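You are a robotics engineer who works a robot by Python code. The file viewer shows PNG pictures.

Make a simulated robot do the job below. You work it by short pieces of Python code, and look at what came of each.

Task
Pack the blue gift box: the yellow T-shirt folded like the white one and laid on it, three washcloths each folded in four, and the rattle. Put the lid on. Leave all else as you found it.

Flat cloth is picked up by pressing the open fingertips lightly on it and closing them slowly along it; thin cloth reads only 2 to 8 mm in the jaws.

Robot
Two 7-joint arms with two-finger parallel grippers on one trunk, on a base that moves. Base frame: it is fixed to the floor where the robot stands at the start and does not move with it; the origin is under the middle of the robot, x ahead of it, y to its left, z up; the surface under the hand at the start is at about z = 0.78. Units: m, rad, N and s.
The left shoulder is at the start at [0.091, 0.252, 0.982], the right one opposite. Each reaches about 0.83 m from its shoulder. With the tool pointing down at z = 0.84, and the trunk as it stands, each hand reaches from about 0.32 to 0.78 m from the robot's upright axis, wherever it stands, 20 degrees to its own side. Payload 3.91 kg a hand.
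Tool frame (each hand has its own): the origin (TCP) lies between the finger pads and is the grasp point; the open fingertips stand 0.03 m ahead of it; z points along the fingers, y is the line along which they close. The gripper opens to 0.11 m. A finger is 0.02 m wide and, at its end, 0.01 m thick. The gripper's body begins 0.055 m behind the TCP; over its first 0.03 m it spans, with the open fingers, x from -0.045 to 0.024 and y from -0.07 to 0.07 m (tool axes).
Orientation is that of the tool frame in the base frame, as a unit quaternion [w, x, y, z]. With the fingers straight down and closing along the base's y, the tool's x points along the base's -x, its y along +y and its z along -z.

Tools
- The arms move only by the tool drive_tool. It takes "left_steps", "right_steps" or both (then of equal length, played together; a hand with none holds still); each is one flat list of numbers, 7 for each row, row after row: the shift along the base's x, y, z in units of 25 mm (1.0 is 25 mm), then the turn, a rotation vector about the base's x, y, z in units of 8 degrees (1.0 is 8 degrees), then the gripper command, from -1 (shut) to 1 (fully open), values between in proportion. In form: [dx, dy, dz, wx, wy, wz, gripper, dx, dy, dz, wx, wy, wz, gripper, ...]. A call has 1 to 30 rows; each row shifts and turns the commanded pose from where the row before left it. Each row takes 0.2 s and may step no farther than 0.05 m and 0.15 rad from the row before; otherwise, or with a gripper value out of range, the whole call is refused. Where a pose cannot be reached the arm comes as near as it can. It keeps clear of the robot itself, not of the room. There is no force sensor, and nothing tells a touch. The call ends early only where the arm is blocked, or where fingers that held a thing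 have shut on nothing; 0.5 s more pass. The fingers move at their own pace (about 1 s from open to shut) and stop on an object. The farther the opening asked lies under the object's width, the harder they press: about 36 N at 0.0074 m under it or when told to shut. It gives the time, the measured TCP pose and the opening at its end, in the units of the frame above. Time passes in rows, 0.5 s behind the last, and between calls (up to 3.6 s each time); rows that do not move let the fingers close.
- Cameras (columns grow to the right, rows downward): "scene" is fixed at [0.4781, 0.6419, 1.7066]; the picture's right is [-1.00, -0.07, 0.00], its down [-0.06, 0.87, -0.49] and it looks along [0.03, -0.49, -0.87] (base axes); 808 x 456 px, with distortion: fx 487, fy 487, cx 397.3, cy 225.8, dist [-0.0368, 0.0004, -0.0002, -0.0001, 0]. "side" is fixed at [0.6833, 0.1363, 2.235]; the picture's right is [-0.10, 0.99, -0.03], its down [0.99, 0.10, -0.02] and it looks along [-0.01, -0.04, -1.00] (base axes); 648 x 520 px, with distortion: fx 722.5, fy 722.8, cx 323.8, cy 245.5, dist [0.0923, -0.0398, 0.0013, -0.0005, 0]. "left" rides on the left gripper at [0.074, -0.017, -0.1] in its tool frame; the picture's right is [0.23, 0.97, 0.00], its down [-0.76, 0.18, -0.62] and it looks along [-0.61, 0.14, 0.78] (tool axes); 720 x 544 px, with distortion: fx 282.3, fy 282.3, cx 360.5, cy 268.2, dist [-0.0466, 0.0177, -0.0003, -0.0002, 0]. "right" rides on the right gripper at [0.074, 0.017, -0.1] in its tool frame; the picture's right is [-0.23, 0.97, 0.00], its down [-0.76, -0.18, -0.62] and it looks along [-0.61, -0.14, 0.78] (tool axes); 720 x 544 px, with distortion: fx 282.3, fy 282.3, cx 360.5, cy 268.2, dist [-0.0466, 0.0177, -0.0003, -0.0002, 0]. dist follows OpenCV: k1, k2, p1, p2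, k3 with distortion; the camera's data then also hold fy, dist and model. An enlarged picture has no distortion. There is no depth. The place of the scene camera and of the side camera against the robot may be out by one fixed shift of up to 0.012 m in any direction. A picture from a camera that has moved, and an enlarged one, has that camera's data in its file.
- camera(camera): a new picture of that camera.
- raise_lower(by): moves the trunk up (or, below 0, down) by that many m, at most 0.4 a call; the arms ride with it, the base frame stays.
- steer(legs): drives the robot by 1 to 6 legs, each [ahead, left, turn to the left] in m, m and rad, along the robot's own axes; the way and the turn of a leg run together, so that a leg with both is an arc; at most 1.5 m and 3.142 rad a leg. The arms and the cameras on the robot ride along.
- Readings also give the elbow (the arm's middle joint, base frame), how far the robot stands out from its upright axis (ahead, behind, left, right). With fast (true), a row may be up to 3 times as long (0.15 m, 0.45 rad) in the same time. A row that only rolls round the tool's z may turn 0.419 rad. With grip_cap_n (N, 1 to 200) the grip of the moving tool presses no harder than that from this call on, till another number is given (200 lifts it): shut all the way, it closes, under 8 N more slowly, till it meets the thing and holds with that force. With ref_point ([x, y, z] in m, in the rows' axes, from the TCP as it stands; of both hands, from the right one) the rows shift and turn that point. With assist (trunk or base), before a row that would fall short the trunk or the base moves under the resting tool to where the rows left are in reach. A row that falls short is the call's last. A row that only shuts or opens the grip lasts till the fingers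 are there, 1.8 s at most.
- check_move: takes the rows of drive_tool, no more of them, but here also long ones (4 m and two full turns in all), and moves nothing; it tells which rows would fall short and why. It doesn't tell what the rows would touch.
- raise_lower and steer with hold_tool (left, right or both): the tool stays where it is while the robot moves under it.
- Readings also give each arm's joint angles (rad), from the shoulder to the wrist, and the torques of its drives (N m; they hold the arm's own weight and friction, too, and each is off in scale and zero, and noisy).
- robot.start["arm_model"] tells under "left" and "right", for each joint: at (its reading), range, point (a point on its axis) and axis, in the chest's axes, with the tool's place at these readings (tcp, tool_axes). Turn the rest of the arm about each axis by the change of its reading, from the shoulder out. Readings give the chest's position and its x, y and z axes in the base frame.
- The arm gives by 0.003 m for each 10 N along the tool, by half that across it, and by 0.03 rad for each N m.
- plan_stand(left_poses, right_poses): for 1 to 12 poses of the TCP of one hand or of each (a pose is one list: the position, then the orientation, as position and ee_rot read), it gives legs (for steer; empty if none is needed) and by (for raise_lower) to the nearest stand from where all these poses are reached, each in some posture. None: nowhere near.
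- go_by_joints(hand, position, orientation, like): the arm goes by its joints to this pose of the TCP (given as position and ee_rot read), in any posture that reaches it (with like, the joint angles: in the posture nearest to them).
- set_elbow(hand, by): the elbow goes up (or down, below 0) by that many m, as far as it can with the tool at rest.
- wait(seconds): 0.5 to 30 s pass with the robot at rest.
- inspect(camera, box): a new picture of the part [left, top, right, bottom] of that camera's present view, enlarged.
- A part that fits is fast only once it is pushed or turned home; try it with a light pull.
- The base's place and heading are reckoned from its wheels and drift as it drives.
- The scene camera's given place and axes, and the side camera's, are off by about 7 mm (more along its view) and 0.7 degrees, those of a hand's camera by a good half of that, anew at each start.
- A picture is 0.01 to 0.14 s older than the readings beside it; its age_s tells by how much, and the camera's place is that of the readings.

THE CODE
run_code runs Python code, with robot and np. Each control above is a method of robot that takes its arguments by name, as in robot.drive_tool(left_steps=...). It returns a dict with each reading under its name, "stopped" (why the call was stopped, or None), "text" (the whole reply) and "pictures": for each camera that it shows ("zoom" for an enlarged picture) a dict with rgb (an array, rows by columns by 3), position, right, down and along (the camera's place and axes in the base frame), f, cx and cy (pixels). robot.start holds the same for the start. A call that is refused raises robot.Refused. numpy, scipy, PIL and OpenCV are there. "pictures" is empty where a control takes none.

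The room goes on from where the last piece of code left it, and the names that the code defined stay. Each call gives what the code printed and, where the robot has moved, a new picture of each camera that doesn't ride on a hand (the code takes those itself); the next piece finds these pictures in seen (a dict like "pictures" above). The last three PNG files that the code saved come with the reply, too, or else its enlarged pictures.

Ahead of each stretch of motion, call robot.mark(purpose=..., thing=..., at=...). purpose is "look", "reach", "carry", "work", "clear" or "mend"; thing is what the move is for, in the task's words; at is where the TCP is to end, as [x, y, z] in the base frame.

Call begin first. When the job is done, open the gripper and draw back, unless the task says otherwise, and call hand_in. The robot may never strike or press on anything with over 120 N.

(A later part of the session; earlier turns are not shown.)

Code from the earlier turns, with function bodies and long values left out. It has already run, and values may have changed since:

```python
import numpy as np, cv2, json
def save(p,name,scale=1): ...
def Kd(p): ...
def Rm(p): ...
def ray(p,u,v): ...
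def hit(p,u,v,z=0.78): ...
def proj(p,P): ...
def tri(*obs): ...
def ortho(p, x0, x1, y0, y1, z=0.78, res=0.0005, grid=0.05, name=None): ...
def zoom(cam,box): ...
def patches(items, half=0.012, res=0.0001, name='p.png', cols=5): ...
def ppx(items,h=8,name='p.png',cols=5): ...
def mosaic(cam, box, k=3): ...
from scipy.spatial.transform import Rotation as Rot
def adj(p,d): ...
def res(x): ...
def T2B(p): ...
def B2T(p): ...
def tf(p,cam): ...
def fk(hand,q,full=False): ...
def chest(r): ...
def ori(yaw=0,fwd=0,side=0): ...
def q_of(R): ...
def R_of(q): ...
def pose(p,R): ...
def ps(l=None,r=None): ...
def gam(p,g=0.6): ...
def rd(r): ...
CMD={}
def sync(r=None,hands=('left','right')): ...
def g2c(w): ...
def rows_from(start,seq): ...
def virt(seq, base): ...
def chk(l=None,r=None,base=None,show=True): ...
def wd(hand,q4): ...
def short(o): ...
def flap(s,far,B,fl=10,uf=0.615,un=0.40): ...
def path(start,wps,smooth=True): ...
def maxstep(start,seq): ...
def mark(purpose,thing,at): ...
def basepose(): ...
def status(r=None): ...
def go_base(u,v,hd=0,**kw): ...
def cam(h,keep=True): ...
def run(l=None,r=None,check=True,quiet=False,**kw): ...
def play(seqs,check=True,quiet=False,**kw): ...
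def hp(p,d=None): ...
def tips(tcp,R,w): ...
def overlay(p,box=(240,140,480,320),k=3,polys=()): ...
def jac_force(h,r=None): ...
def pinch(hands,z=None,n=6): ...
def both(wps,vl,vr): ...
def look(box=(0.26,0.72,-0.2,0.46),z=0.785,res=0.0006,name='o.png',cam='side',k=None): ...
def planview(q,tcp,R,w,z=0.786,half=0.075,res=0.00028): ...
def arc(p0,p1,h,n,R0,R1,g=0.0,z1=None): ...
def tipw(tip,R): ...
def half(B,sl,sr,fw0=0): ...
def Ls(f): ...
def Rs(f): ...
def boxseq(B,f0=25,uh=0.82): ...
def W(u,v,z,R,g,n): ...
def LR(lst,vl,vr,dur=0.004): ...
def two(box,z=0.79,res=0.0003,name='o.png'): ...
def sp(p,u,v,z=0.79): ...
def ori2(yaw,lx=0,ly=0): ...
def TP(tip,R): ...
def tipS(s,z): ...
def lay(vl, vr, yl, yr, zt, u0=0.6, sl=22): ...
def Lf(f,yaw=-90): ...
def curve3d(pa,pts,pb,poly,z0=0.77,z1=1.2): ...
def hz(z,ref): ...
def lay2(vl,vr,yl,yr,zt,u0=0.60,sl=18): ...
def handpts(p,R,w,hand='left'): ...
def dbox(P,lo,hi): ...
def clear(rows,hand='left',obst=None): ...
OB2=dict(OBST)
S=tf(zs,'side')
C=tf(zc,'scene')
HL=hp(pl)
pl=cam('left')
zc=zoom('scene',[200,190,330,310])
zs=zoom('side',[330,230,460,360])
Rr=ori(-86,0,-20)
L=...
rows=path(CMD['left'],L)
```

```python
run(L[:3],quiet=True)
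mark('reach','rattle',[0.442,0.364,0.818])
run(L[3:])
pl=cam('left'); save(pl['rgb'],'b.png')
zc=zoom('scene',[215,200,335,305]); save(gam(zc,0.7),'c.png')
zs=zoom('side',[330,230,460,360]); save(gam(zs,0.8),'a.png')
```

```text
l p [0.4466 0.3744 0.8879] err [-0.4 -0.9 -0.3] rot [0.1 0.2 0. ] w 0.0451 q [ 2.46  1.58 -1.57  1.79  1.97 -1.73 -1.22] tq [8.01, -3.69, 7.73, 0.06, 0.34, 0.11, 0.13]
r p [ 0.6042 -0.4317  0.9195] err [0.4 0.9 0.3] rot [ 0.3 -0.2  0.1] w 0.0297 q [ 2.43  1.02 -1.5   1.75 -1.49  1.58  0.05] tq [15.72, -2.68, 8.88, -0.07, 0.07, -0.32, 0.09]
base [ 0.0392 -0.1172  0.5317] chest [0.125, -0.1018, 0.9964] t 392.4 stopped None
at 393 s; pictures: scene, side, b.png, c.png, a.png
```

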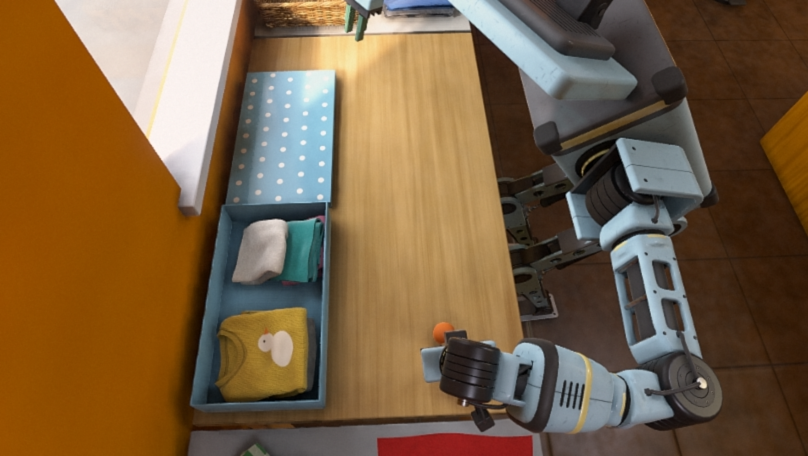

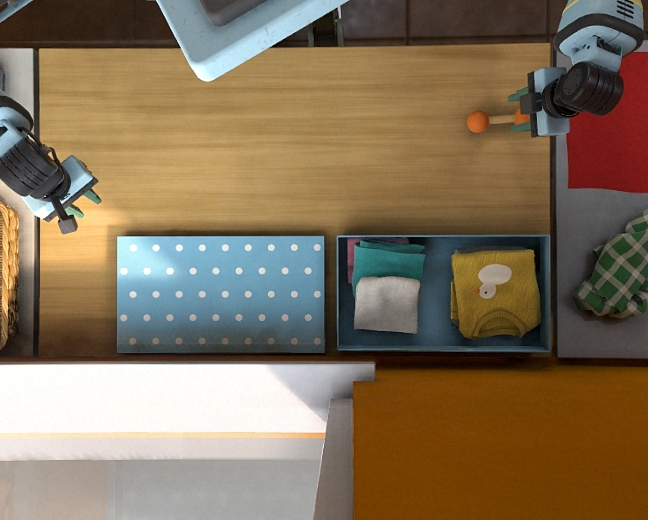

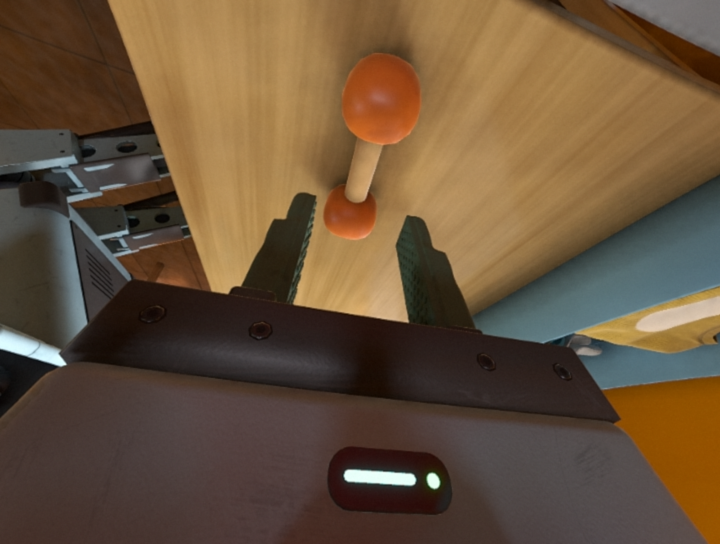

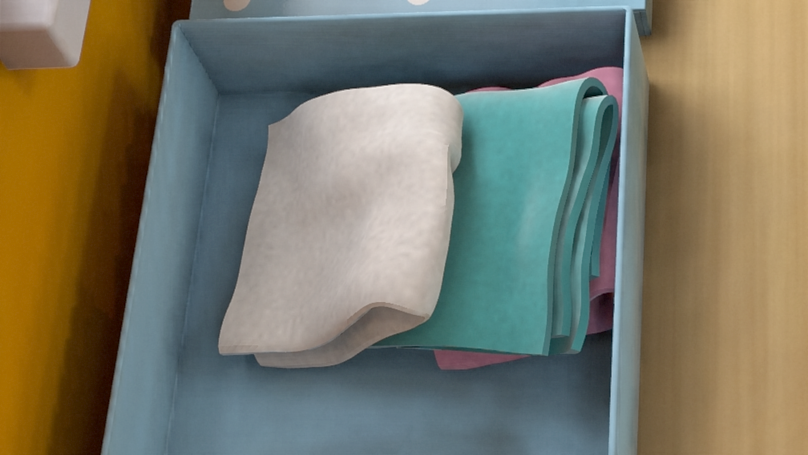

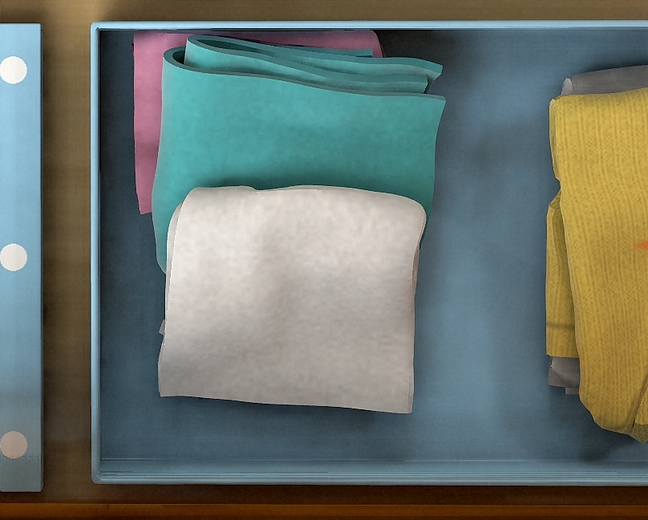

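```python
S=tf(zs,'side'); C=tf(zc,'scene'); HL=hp(pl)
print('far-left top',tri((S,411,412),(C,220,352)))
print('far-right top',tri((S,160,394),(C,268,125)))
print('spine left',tri((S,424,207),(C,430,318)))
print('hump left',tri((S,416,255),(C,378,305)))
curve3d(S,[(172,215),(168,250),(166,290),(164,330)],C,[(455,97),(430,86),(400,84),(350,88),(310,98),(285,117),(268,125)])
print('balls',hit(HL,382,99,z=0.802),hit(HL,350,212,z=0.802))
zc4=zoom('scene',[228,210,298,290]); save(gam(zc4,0.7),'c.png')
zs4=zoom('side',[345,270,425,340]); save(gam(zs4,0.8),'a.png')
```

```text
far-left top (array([0.8607, 0.1881, 0.8045]), [0.00012012291344201583, 0.00012012291344217208])
far-right top (array([0.8533, 0.0654, 0.8007]), [0.0006891450198992244, 0.000689145019898974])
spine left (array([0.7576, 0.1911, 0.8394]), [0.0013419966791833817, 0.001341996679183474])
hump left (array([0.7801, 0.1866, 0.8453]), [0.0015337787337891214, 0.0015337787337895029])
[0.7627 0.071  0.839 ] 0.2
[0.7794 0.069  0.841 ] 0.3
[0.7988 0.068  0.838 ] 0.1
[0.8186 0.067  0.831 ] 0.3
balls [0.4435 0.4004 0.802 ] [0.449  0.3098 0.802 ]
at 393 s; pictures: c.png, a.png
```

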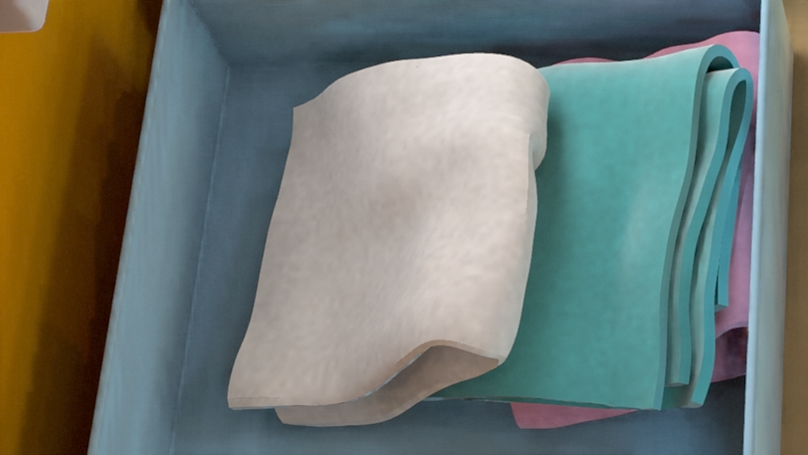

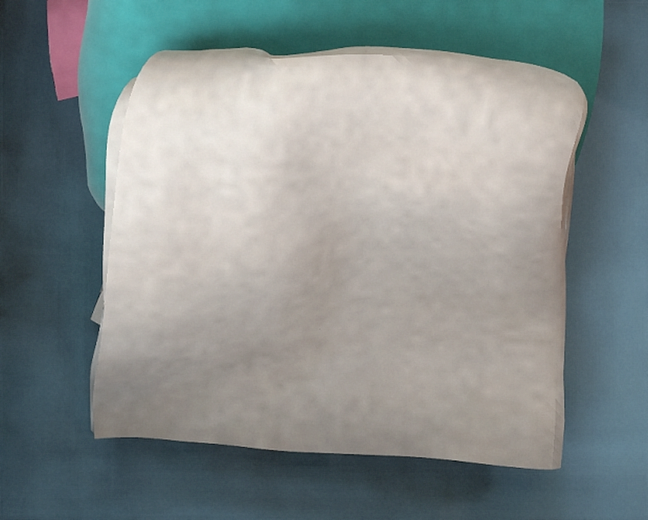

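```python
run([W(0.445,0.358,0.815,Rr,0.04,2),W(0.445,0.351,0.7925,Rr,0.036,3)],quiet=True)
p,R_,g=CMD['left']
play({'left':[(p,R_,0.0)]*2},check=False,grip_cap_n=15)
pl=cam('left'); save(pl['rgb'],'b.png')
zs=zoom('side',[450,80,570,170]); save(zs['rgb'],'a.png')
```

```text
l p [0.4446 0.3605 0.8219] err [-0.4 -0.8  1.2] rot [0.1 0.  0. ] w 0.0151 q [ 2.33  1.61 -1.64  1.87  1.92 -1.54 -1.25] tq [7.56, -2.12, 7.78, 0.22, 0.28, 0.19, 0.11]
r p [ 0.6042 -0.4317  0.9195] err [0.4 0.9 0.3] rot [ 0.3 -0.2  0.1] w 0.0297 q [ 2.43  1.02 -1.5   1.75 -1.49  1.58  0.05] tq [15.33, -2.4, 8.65, -0.58, 0.03, -0.23, 0.01]
base [ 0.0392 -0.1172  0.5317] chest [0.1249, -0.1018, 0.9964] t 396.0 stopped None
at 396 s; pictures: scene, side, b.png, a.png
```

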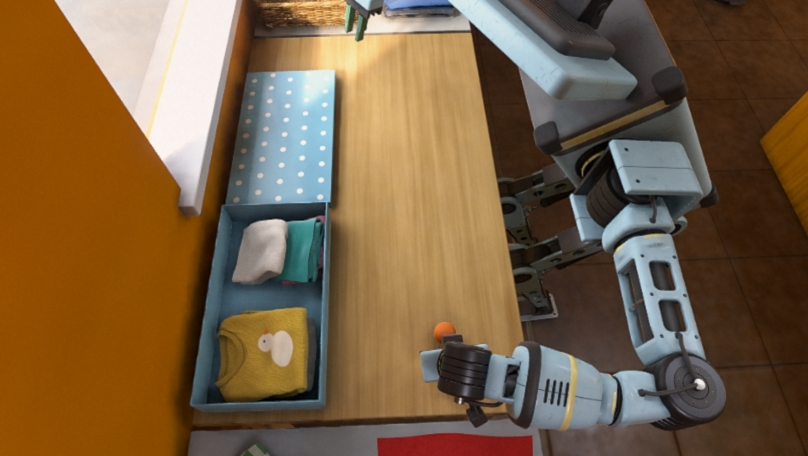

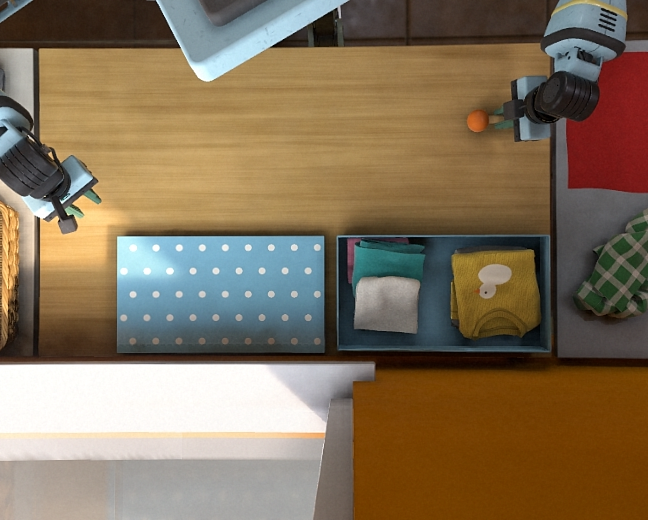

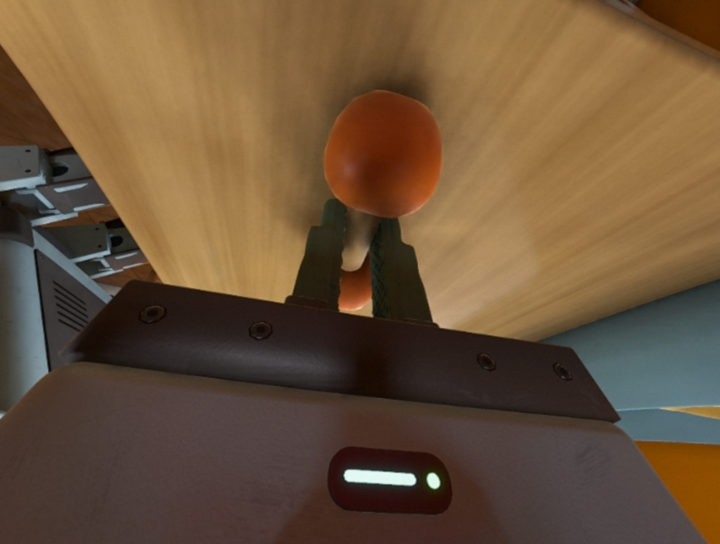

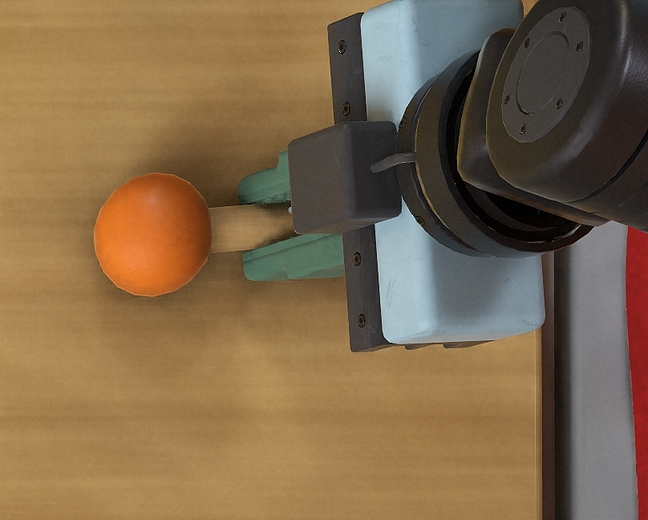

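```python
mark('carry','rattle',[0.798,0.222,0.824])
Rz=lambda a:Rot.from_euler('z',a,degrees=True).as_matrix()
Rpl=Rz(86)@Rr
L=[W(0.447,0.35,0.83,Rz(4)@Rr,0,2),W(0.53,0.315,0.895,Rz(32)@Rr,0,4),W(0.69,0.25,0.905,Rz(66)@Rr,0,5),W(0.795,0.224,0.885,Rpl,0,4),W(0.806,0.222,0.855,Rpl,0,2)]
rows=path(CMD['left'],L); print(clear(rows,obst=OB2))
print(clear(path(rows[-1],[W(0.808,0.222,0.795,Rpl,0.025,3)]),obst=OB2))
run(L)
pl=cam('left'); save(gam(pl,0.7),'b.png')
zc=zoom('scene',[200,210,340,340]); save(gam(zc,0.7),'c.png')
look((0.665,0.895,0.10,0.33),0.865,0.0003,'a.png')
```

```text
{'near': (np.float64(0.054), 10), 'far': (np.float64(0.07), 16), 'right': (np.float64(0.142), 16), 'left': (np.float64(0.15), 8), 'sill': (np.float64(0.091), 16), 'wall': (np.float64(0.098), 16), 'shirts': (np.float64(0.032), 16)}
{'near': (np.float64(0.019), 2), 'far': (np.float64(0.067), 2), 'right': (np.float64(0.119), 2), 'left': (np.float64(0.135), 2), 'sill': (np.float64(0.091), 0), 'wall': (np.float64(0.096), 2), 'shirts': (np.float64(0.0), 2)}
l p [0.7959 0.2217 0.8827] err [ 0.2 -1.  -0.5] rot [-0.1 -0.  -0.2] w 0.0151 q [ 2.36  0.51 -1.64  0.78  1.59 -1.33  0.26] tq [22.9, -1.2, 5.64, -0.5, 0.0, 0.38, 0.07]
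r p [ 0.6043 -0.4316  0.9194] err [0.5 1.  0.2] rot [ 0.3 -0.2  0.1] w 0.0297 q [ 2.41  1.02 -1.48  1.75 -1.5   1.59  0.05] tq [15.36, -1.73, 8.79, -0.4, 0.1, -0.29, 0.02]
base [ 0.0392 -0.1172  0.5317] chest [0.1252, -0.1017, 0.996] t 399.8 stopped None
at 400 s; pictures: scene, side, b.png, c.png, a.png
```

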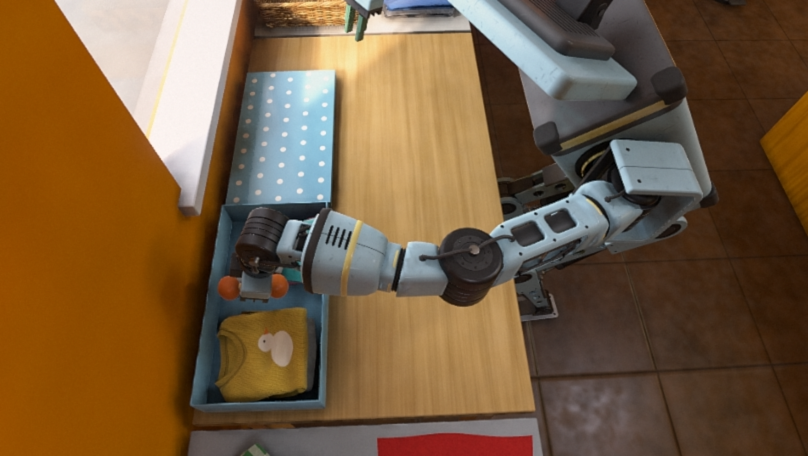

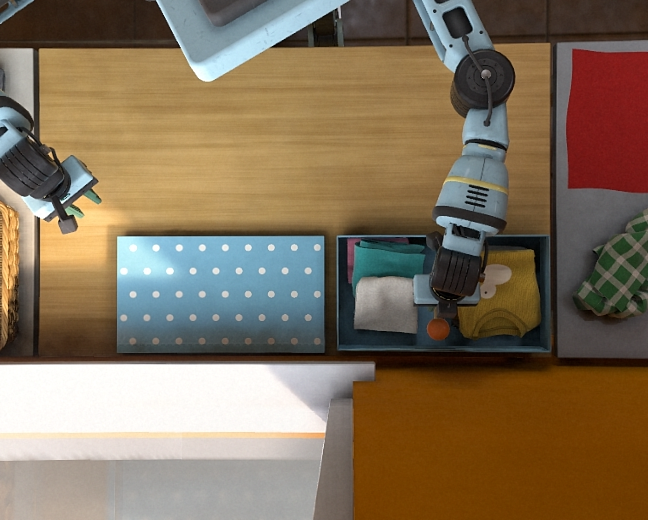

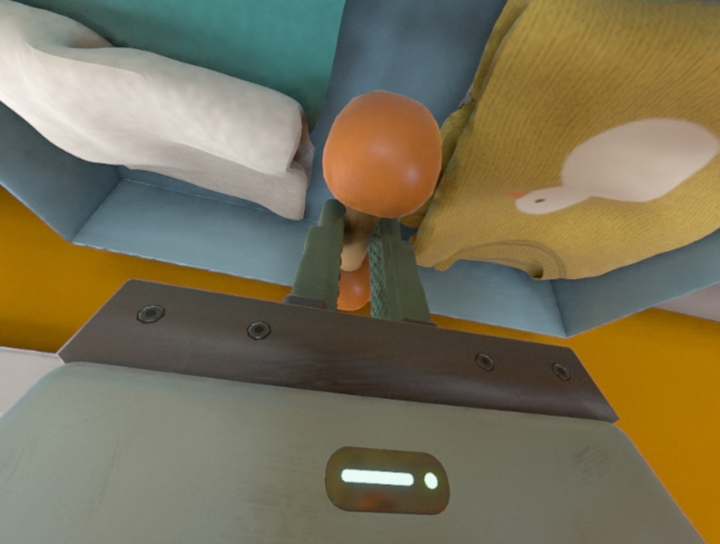

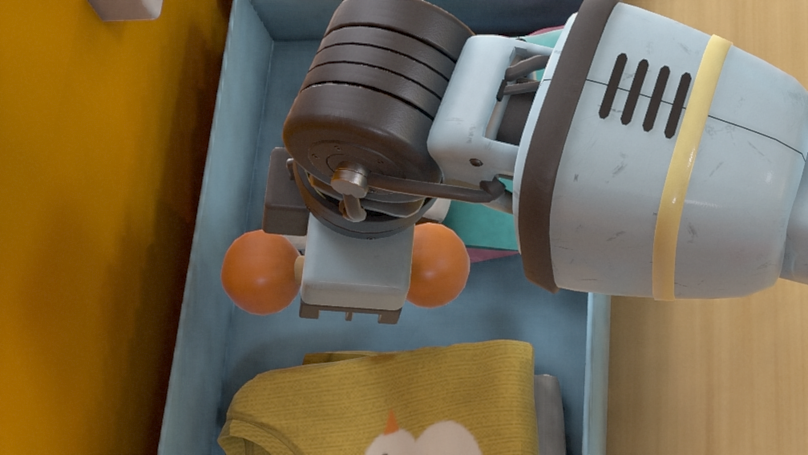

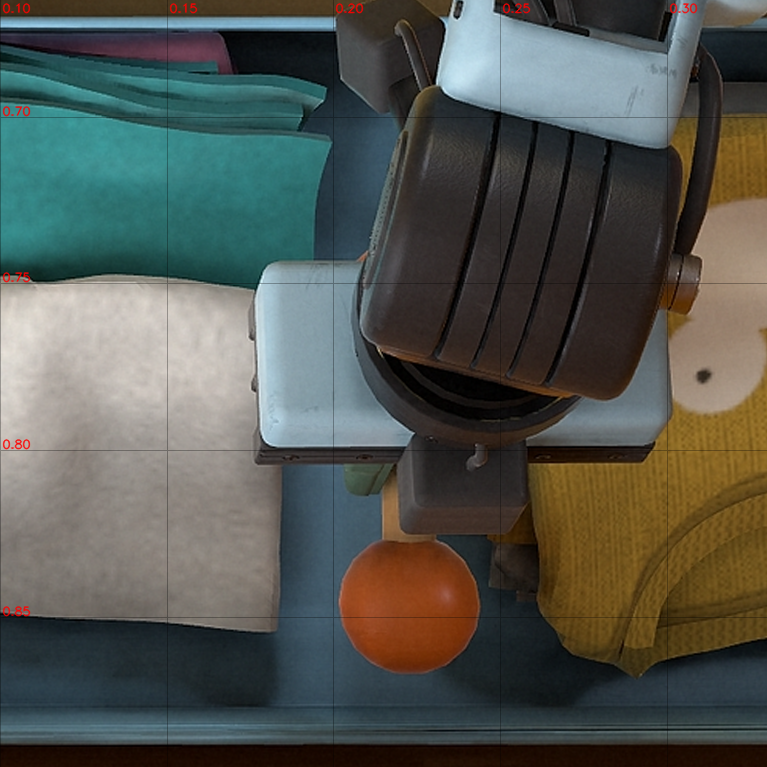

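```python
run([W(0.808,0.2215,0.82,Rpl,0,2),W(0.809,0.2215,0.7945,Rpl,0,3)])
mark('clear','rattle',[0.76,0.2,0.93])
run([W(0.809,0.2215,0.7945,Rpl,0.024,2),W(0.803,0.2215,0.83,Rpl,0.025,3),W(0.785,0.215,0.885,Rpl,0.03,3)],grip_cap_n=200)
pl=cam('left'); save(gam(pl,0.7),'b.png')
Rl=ori(-90,0,0); Rr2=ori(-270,0,0)
for b in [None,(0.05,-0.117,0),(0.05,-0.16,0),(0.04,-0.2,0),(0.05,-0.2,0),(0.06,-0.2,0)]:
    TL=[W(0.72,0.05,0.93,ori(-50,5,0),0.1,1),W(0.77,0.018,0.88,Rl,0.1,1),W(0.77,0.018,0.787,Rl,0.1,1),W(0.77,0.014,0.88,Rl,0.1,1)]
    TR=[W(0.70,-0.43,0.9,ori(-200,5,0),0.1,1),W(0.77,-0.42,0.88,Rr2,0.1,1),W(0.77,-0.42,0.787,Rr2,0.1,1),W(0.77,-0.415,0.88,Rr2,0.1,1)]
    print(b,short(chk(TL,TR,base=b,show=False)))
```

```text
l p [0.7987 0.2222 0.8299] err [-0.1  0.   7.2] rot [-0.1 -0.6 -0.2] w 0.0151 q [ 2.26  0.52 -1.62  0.8   1.55 -1.24  0.28] tq [14.84, -0.99, 3.18, 0.69, 0.28, 0.06, 0.16]
r p [ 0.603  -0.432   0.9201] err [-0.7  0.6  0.9] rot [ 0.3 -0.3  0.1] w 0.0297 q [ 2.41  1.02 -1.48  1.75 -1.5   1.59  0.05] tq [15.02, -2.19, 8.73, -0.31, 0.0, -0.29, 0.09]
base [ 0.0391 -0.1172  0.5317] chest [0.124, -0.1024, 0.9964] t 401.1 stopped None
l p [0.7741 0.2154 0.9137] err [-0.7 -0.3  0.5] rot [-0.1 -0.3 -0.2] w 0.0311 q [ 2.41  0.58 -1.62  0.95  1.57 -1.38  0.36] tq [20.95, -1.76, 6.2, -0.47, -0.03, 0.45, 0.08]
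r p [ 0.6041 -0.4321  0.9197] err [0.4 0.5 0.5] rot [ 0.3 -0.2  0.1] w 0.0297 q [ 2.41  1.02 -1.48  1.75 -1.5   1.59  0.05] tq [15.61, -2.09, 8.46, -0.38, -0.02, -0.28, 0.07]
base [ 0.0392 -0.1172  0.5317] chest [0.1247, -0.102, 0.9964] t 404.0 stopped None
None l:row 2, 3, 4 (row 2: the arm is stretched; short by 0.025 m and 0.209 rad; no clear posture reaches the last pose from here; it does with the base 0.1 m ahead and 0.0 to the left; it does with the tool turned by [0.052, -0.524, 0.0] rad about the base axes | r:row 2, 4 (row 2: the arm is stretched; short by 0.008 m and 0.105 rad; no clear posture reaches the last pose from here; it does with the base 0.1 m ahead and 0.0 to the left; it does with the tool turned by [0.052, -0.524, 0.0] rad about the base axes
(0.05, -0.117, 0) l:row 2, 4 (row 2: the arm is stretched; short by 0.01 m and 0.07 rad; no clear posture reaches the last pose from here; it does with the base 0.1 m ahead and 0.0 to the left; it does with the tool turned by [0.052, -0.524, 0.0] rad about the base axes
(0.05, -0.16, 0) OK
(0.04, -0.2, 0) l:row 2, 4 (row 2: joint 4 at its end (1 is at the shoulder); short by 0.01 m and 0.07 rad; no clear posture reaches the last pose from here; it does with the base 0.1 m ahead and 0.0 to the left; it does with the tool turned by [0.401, -0.332, 0.0] rad about the base axes | r:row 2, 4 (row 2: the arm is stretched; short by 0.008 m and 0.105 rad; no clear posture reaches the last pose from here; it does with the base 0.1 m ahead and 0.0 to the left; it does with the tool turned by [0.052, -0.524, 0.0] rad about the base axes
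(0.05, -0.2, 0) OK
(0.06, -0.2, 0) OK
at 404 s; pictures: scene, side, b.png
```

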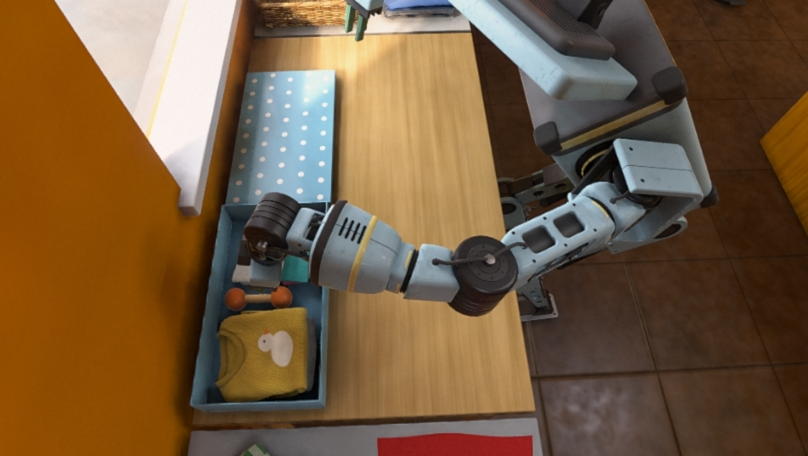

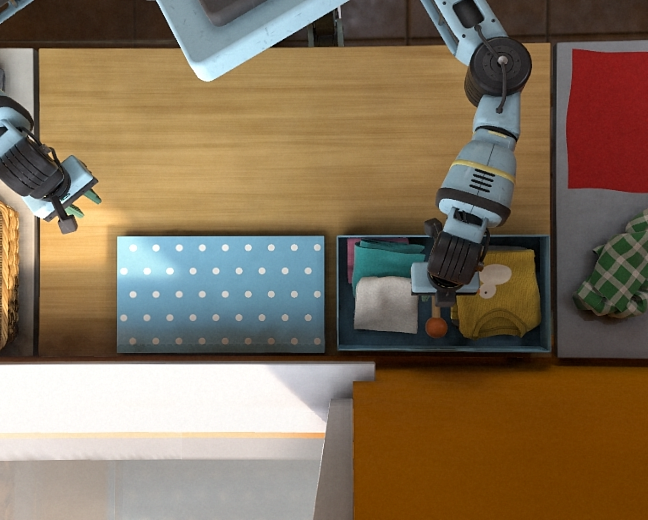

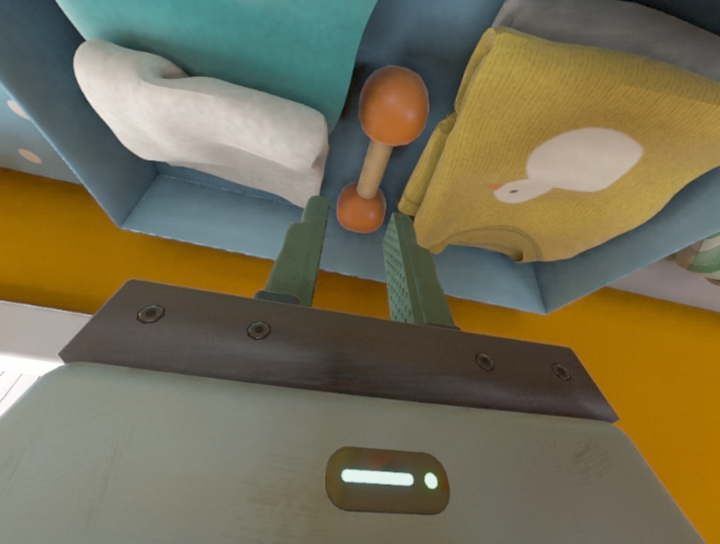

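```python
Rl=ori(-90,8,-1); Rr2=ori(-270,8,1)
for b in [(0.04,-0.2,0),(0.05,-0.2,0),(0.05,-0.17,0),(0.03,-0.2,0),(0.02,-0.2,0)]:
    TL=[W(0.72,0.05,0.93,ori(-50,8,0),0.055,1),W(0.775,0.018,0.88,Rl,0.055,1),W(0.775,0.018,0.793,Rl,0.055,1),W(0.775,0.014,0.89,Rl,0.055,1)]
    TR=[W(0.70,-0.43,0.9,ori(-200,8,0),0.055,1),W(0.775,-0.42,0.88,Rr2,0.055,1),W(0.775,-0.42,0.79,Rr2,0.055,1),W(0.775,-0.415,0.89,Rr2,0.055,1)]
    print(b,short(chk(TL,TR,base=b,show=False))[:90])
```

```text
(0.04, -0.2, 0) OK
(0.05, -0.2, 0) OK
(0.05, -0.17, 0) OK
(0.03, -0.2, 0) OK
(0.02, -0.2, 0) l:row 4 (row 4: the arm is stretched; short by 0.011 m and 0.0 rad; no clear posture reach
at 404 s; pictures: scene, side
```

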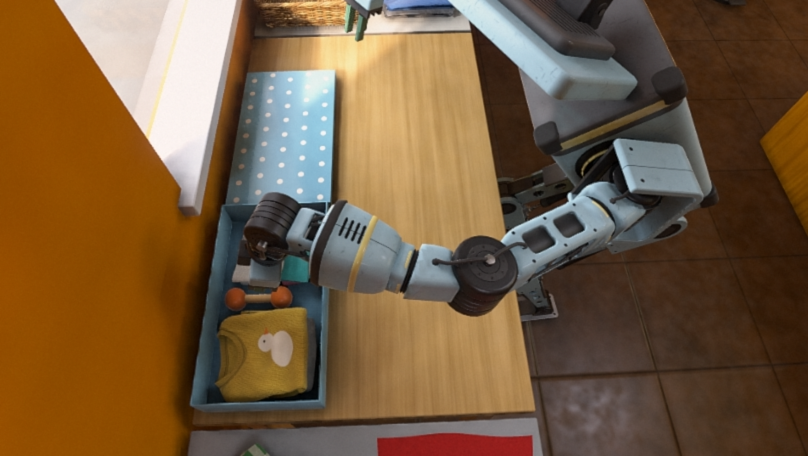

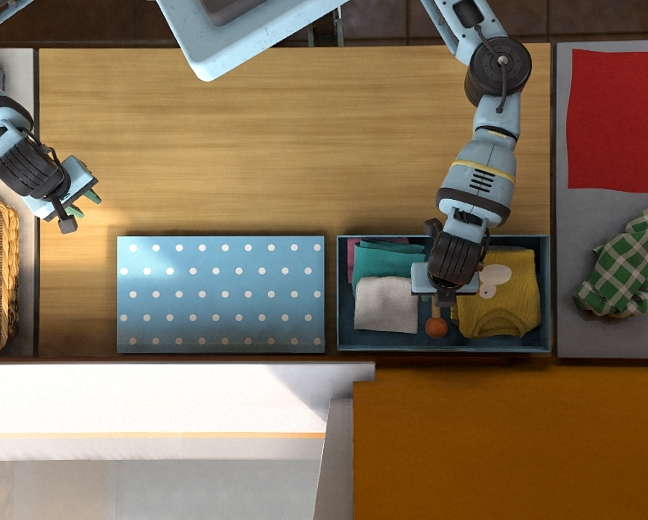

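```python
def corner_views(pts,cam_='side',half=0.02,res=0.0001):
    ims=[]
    base=tf(robot.camera(camera=cam_)['pictures'][cam_],cam_)
    for (u,v,z) in pts:
        px=proj(base,[u,v,z])[0]; H_,W_=base['rgb'].shape[:2]
        bx=[px[0]-30,px[1]-24,px[0]+30,px[1]+24]
        q=tf(zoom(cam_,bx),cam_)
        im=ortho(q,u-half,u+half,v-half,v+half,z=z,res=res,grid=0.005)
        ims.append(im[:398,:398])
    return ims
ims=corner_views([(0.67,0.035,0.847),(0.67,0.43,0.847),(0.89,0.035,0.847),(0.89,0.43,0.847)])
save((255*(np.vstack([np.hstack(ims[:2]),np.hstack(ims[2:])])/255.)**0.75).astype(np.uint8),'a.png')
ims=corner_views([(0.67,-0.405,0.8036),(0.67,0.005,0.8036),(0.90,-0.405,0.8036),(0.90,0.005,0.8036)])
save((255*(np.vstack([np.hstack(ims[:2]),np.hstack(ims[2:])])/255.)**0.75).astype(np.uint8),'b.png')
```

```text
at 404 s; pictures: a.png, b.png
```

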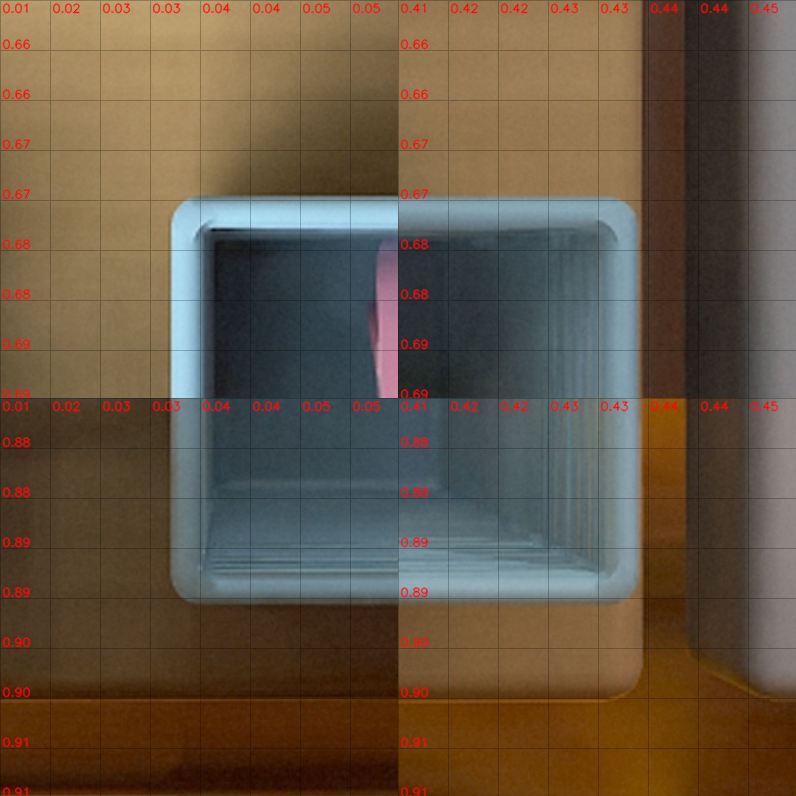

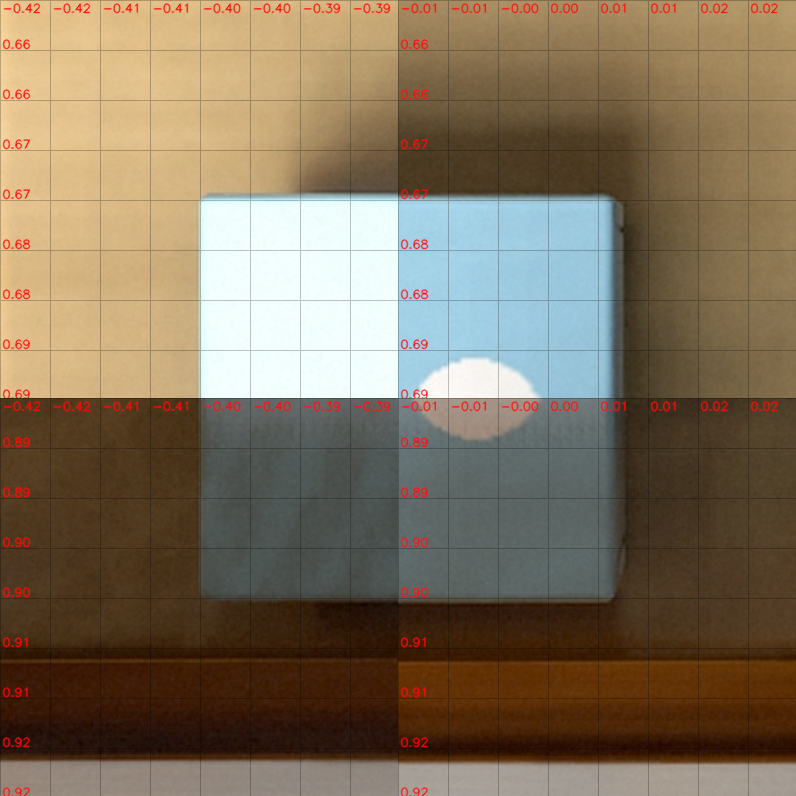

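```python
mark('reach','lid',[0.771,0.019,0.823])
go_base(0.05,-0.195,0)
Rl=ori(-90,8,0); Rr2=ori(-270,8,1)
L=[W(0.78,0.06,0.89,ori(-35,13,0),0.045,6),W(0.776,0.005,0.875,ori(-80,9,0),0.055,7),W(0.775,0.004,0.83,Rl,0.055,5)]
R=[W(0.66,-0.475,0.885,ori(-183,10,3),0.04,6),W(0.745,-0.44,0.86,ori(-235,9,2),0.055,7),W(0.775,-0.428,0.83,Rr2,0.055,5)]
print(clear(path(CMD['left'],L)),clear(path(CMD['right'],R),'right'))
run(L,R)
pl=cam('left'); pr=cam('right'); save(np.hstack([gam(pl,0.7),pr['rgb']]),'b.png')
look((0.64,0.92,-0.52,0.12),0.8036,0.0005,'a.png')
```

```text
l p [0.7883 0.1331 0.9132] err [0. 0. 0.] rot [0. 0. 0.] w 0.0311 q [ 2.41  0.58 -1.62  0.95  1.57 -1.38  0.36] tq [21.19, -1.63, 6.13, -0.45, -0.02, 0.43, 0.09]
r p [ 0.6126 -0.5125  0.9196] err [0. 0. 0.] rot [0. 0. 0.] w 0.0297 q [ 2.41  1.02 -1.48  1.75 -1.5   1.59  0.05] tq [15.47, -1.47, 8.79, -0.27, 0.04, -0.29, -0.01]
base [ 0.0502 -0.1921  0.3025] chest [0.1439, -0.1766, 0.9964] t 405.9 stopped None
{'near': (np.float64(0.055), 17), 'far': (np.float64(0.073), 17), 'right': (np.float64(0.015), 16), 'left': (np.float64(0.261), 0), 'sill': (np.float64(0.055), 10), 'wall': (np.float64(0.075), 9)} {'near': (np.float64(0.419), 10), 'far': (np.float64(0.423), 15), 'right': (np.float64(0.412), 13), 'left': (np.float64(0.801), 12), 'sill': (np.float64(0.063), 17), 'wall': (np.float64(0.085), 17)}
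l p [0.7708 0.0038 0.8594] err [ 0.  -0.2 -0.3] rot [ 0.2  0.1 -0.1] w 0.0549 q [ 2.32  0.3  -1.6   0.83  1.57 -1.53 -1.04] tq [23.02, -0.46, 5.28, -0.12, -0.09, 0.33, 0.13]
r p [ 0.7714 -0.429   0.859 ] err [ 0.6 -0.5 -0.7] rot [-0.   0.1 -0.1] w 0.0557 q [ 2.3   0.39 -1.54  0.85 -1.6   1.54  2.03] tq [23.32, -0.1, 6.82, 1.08, 0.06, -0.22, 0.03]
base [ 0.0503 -0.1923  0.3025] chest [0.1439, -0.177, 0.9973] t 409.9 stopped None
at 410 s; pictures: scene, side, b.png, a.png
```

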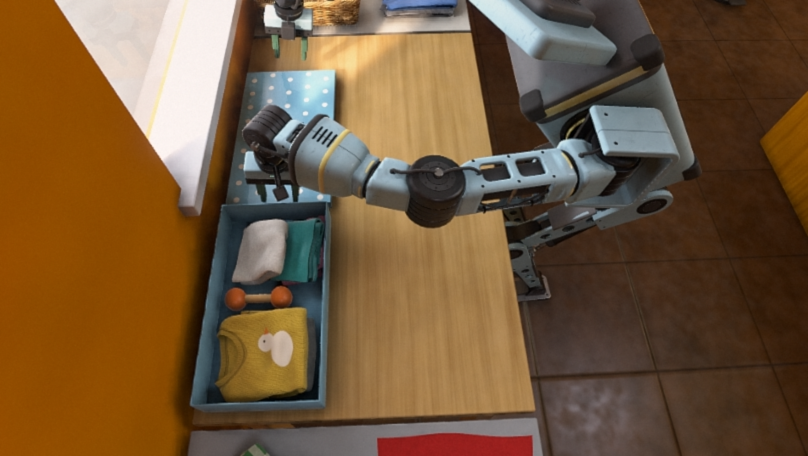

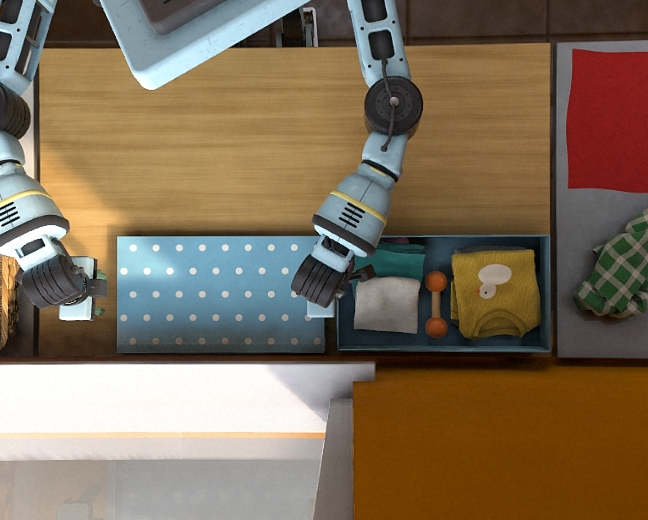

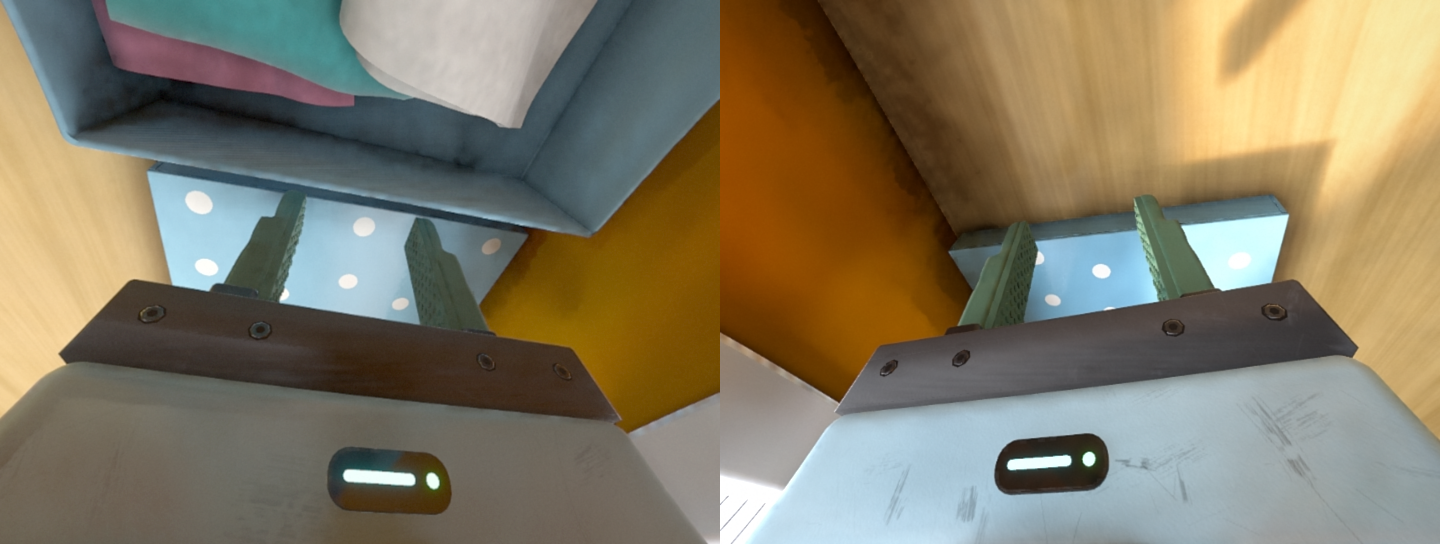

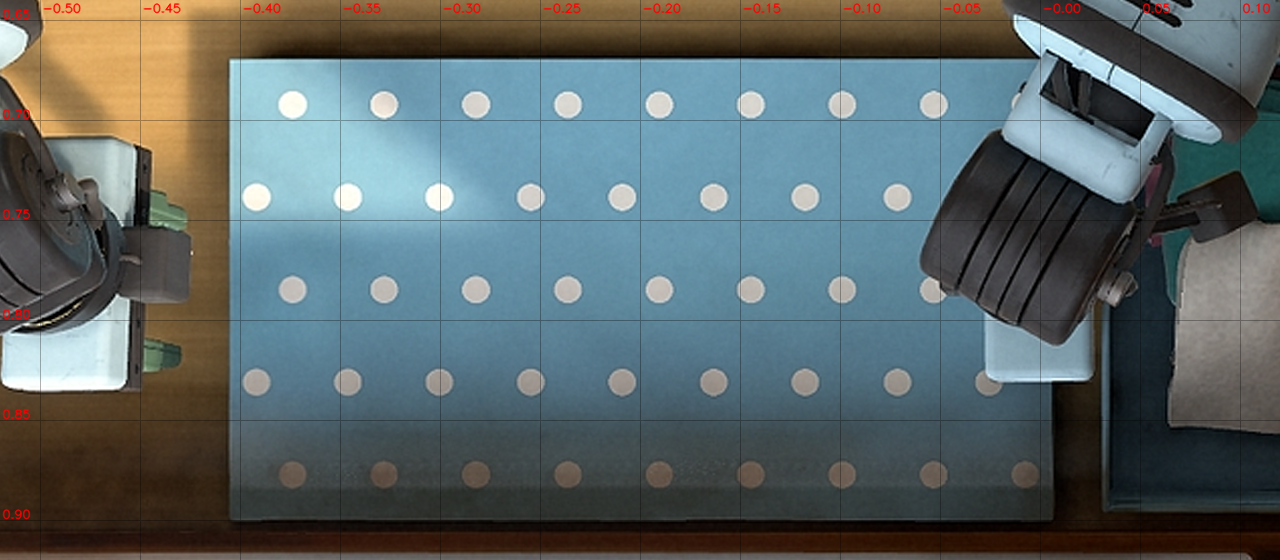

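```python
from scipy.optimize import least_squares
from scipy import ndimage as ndi
def blob(pic,px,r=16):
    g=pic['rgb'].astype(float); x,y=int(px[0]),int(px[1]); sub=g[y-r:y+r+1,x-r:x+r+1]
    f=sub[...,0]/(sub[...,2]+1); t=(f[r-1:r+2,r-1:r+2].mean()+np.median(np.r_[f[0],f[-1],f[:,0],f[:,-1]]))/2
    lab,n=ndi.label(f>t); m=lab==lab[r,r]; cy,cx=ndi.center_of_mass(m); return np.array([x-r+cx,y-r+cy])
# dot positions from the overhead camera
zz=tf(zoom('side',[110,228,330,360]),'side')
def dotpos(u,v):
    c=blob(zz,proj(zz,[u,v,0.8036])[0],r=18); return hit(zz,*c,z=0.8036)
D={}
for k in range(5):
    row=[]
    for j in range(9):
        v=(-0.0072 if k%2==0 else -0.0252)-0.0458*j
        if j in (2,5,7,8): row.append(np.round(dotpos(0.6925+0.0462*k,v)[:2],4))
    print(k,row)
```

```text
0 [array([ 0.6923, -0.0989]), array([ 0.6922, -0.2361]), array([ 0.6922, -0.328 ]), array([ 0.6922, -0.3737])]
1 [array([ 0.7385, -0.1174]), array([ 0.7386, -0.2546]), array([ 0.7385, -0.346 ]), array([ 0.7385, -0.3918])]
2 [array([ 0.7848, -0.0989]), array([ 0.7848, -0.236 ]), array([ 0.7848, -0.328 ]), array([ 0.7847, -0.3737])]
3 [array([ 0.8311, -0.1174]), array([ 0.8311, -0.2546]), array([ 0.831, -0.346]), array([ 0.831 , -0.3918])]
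4 [array([ 0.8774, -0.0989]), array([ 0.8775, -0.236 ]), array([ 0.8775, -0.3279]), array([ 0.8775, -0.3736])]
at 410 s; pictures: 844_zoom.png
```

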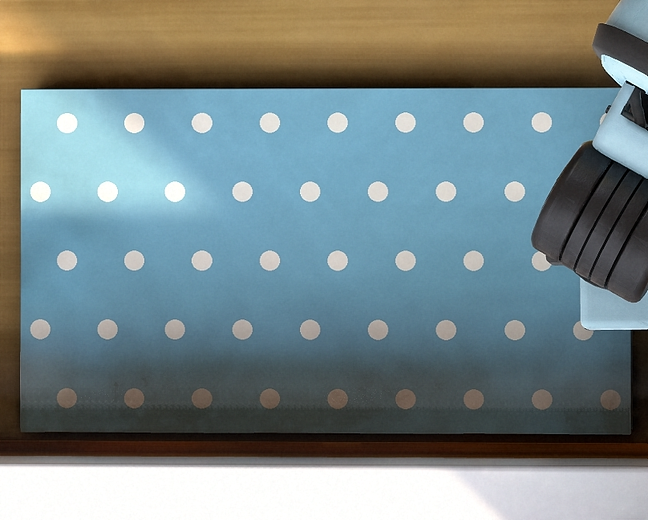

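```python
def dot(k,j): return np.array([0.6922+0.0463*k,(-0.0073 if k%2==0 else -0.0258)-0.0458*j,0.8036])
def fit(q,obs,pivot):
    def moved(x):
        Rm_=Rot.from_rotvec(x[3:]).as_matrix(); r=dict(q)
        r['position']=pivot+x[:3]+Rm_@(np.array(q['position'])-pivot)
        for k in ('right','down','along'): r[k]=Rm_@np.array(q[k])
        return r
    f=lambda x:np.r_[np.concatenate([proj(moved(x),P)[0]-px for P,px in obs]),x[3:]*60]
    s=least_squares(f,np.zeros(6)); return s.x,np.round(s.fun[:-3],1)
HL=hp(pl); HR=hp(pr)
obsL=[(dot(k,j),blob(pl,proj(HL,dot(k,j))[0],r=17)) for k,j in [(0,0),(2,0),(4,0),(0,1),(2,1),(3,1)]]
print([ (np.round(proj(HL,P)[0],1),np.round(px,1)) for P,px in obsL])
obsL+=[([0.6694,0.0069,0.8036],np.array([147.5,170.5])),([0.9003,0.0069,0.8036],np.array([528.5,236]))]
tipL=CMD['left'][0]+CMD['left'][1][:,2]*0.03
x,e=fit(HL,obsL,tipL); print('left',np.round(x[:3]*1000,1),np.round(np.degrees(x[3:]),2),e)
obsR=[(dot(k,j),blob(pr,proj(HR,dot(k,j))[0],r=15)) for k,j in [(0,8),(2,8),(3,7)][:2]]
print([ (np.round(proj(HR,P)[0],1),np.round(px,1)) for P,px in obsR])
print(proj(HR,[[0.6694,-0.4051,0.8036],[0.9003,-0.4051,0.8036],[0.6694,-0.4051,0.782]]), proj(HR,[dot(3,8),dot(2,7),dot(3,7)]))
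zl=zoom('left',[130,140,330,290]); zl2=zoom('left',[400,160,600,310]); save(np.hstack([gam(zl,0.7),gam(zl2,0.7)]),'a.png')
zr=zoom('right',[210,180,410,330]); zr2=zoom('right',[400,160,600,310]); save(np.hstack([gam(zr,0.7),gam(zr2,0.9)]),'b.png')
```

```text
[(array([203. , 198.8]), array([198.6, 202. ])), (array([363.3, 220.2]), array([363.7, 226.3])), (array([487.3, 237.6]), array([490., 243.])), (array([210.6, 262.7]), array([206.1, 266.7])), (array([348.6, 274.7]), array([347.7, 281. ])), (array([399.8, 296.6]), array([402.6, 296.3]))]
left [ 0.1  1.2 -6.4] [-1.96  0.28  0.6 ] [ 1.1  0.7  0.6 -0.4  0.4  1.5  1.7 -0.8  0.5 -1.7 -3.   4.8 -1.3 -0.2 -0.2 -3.5]
[(array([513.2, 260. ]), array([518.5, 260.3])), (array([374. , 272.5]), array([380.8, 270.7]))]
[[562.5703 213.3357]
 [217.6628 255.0898]
 [548.4046 195.5821]] [[306.3338 259.1031]
 [385.1112 313.6223]
 [325.731  301.895 ]]
at 410 s; pictures: a.png, b.png
```

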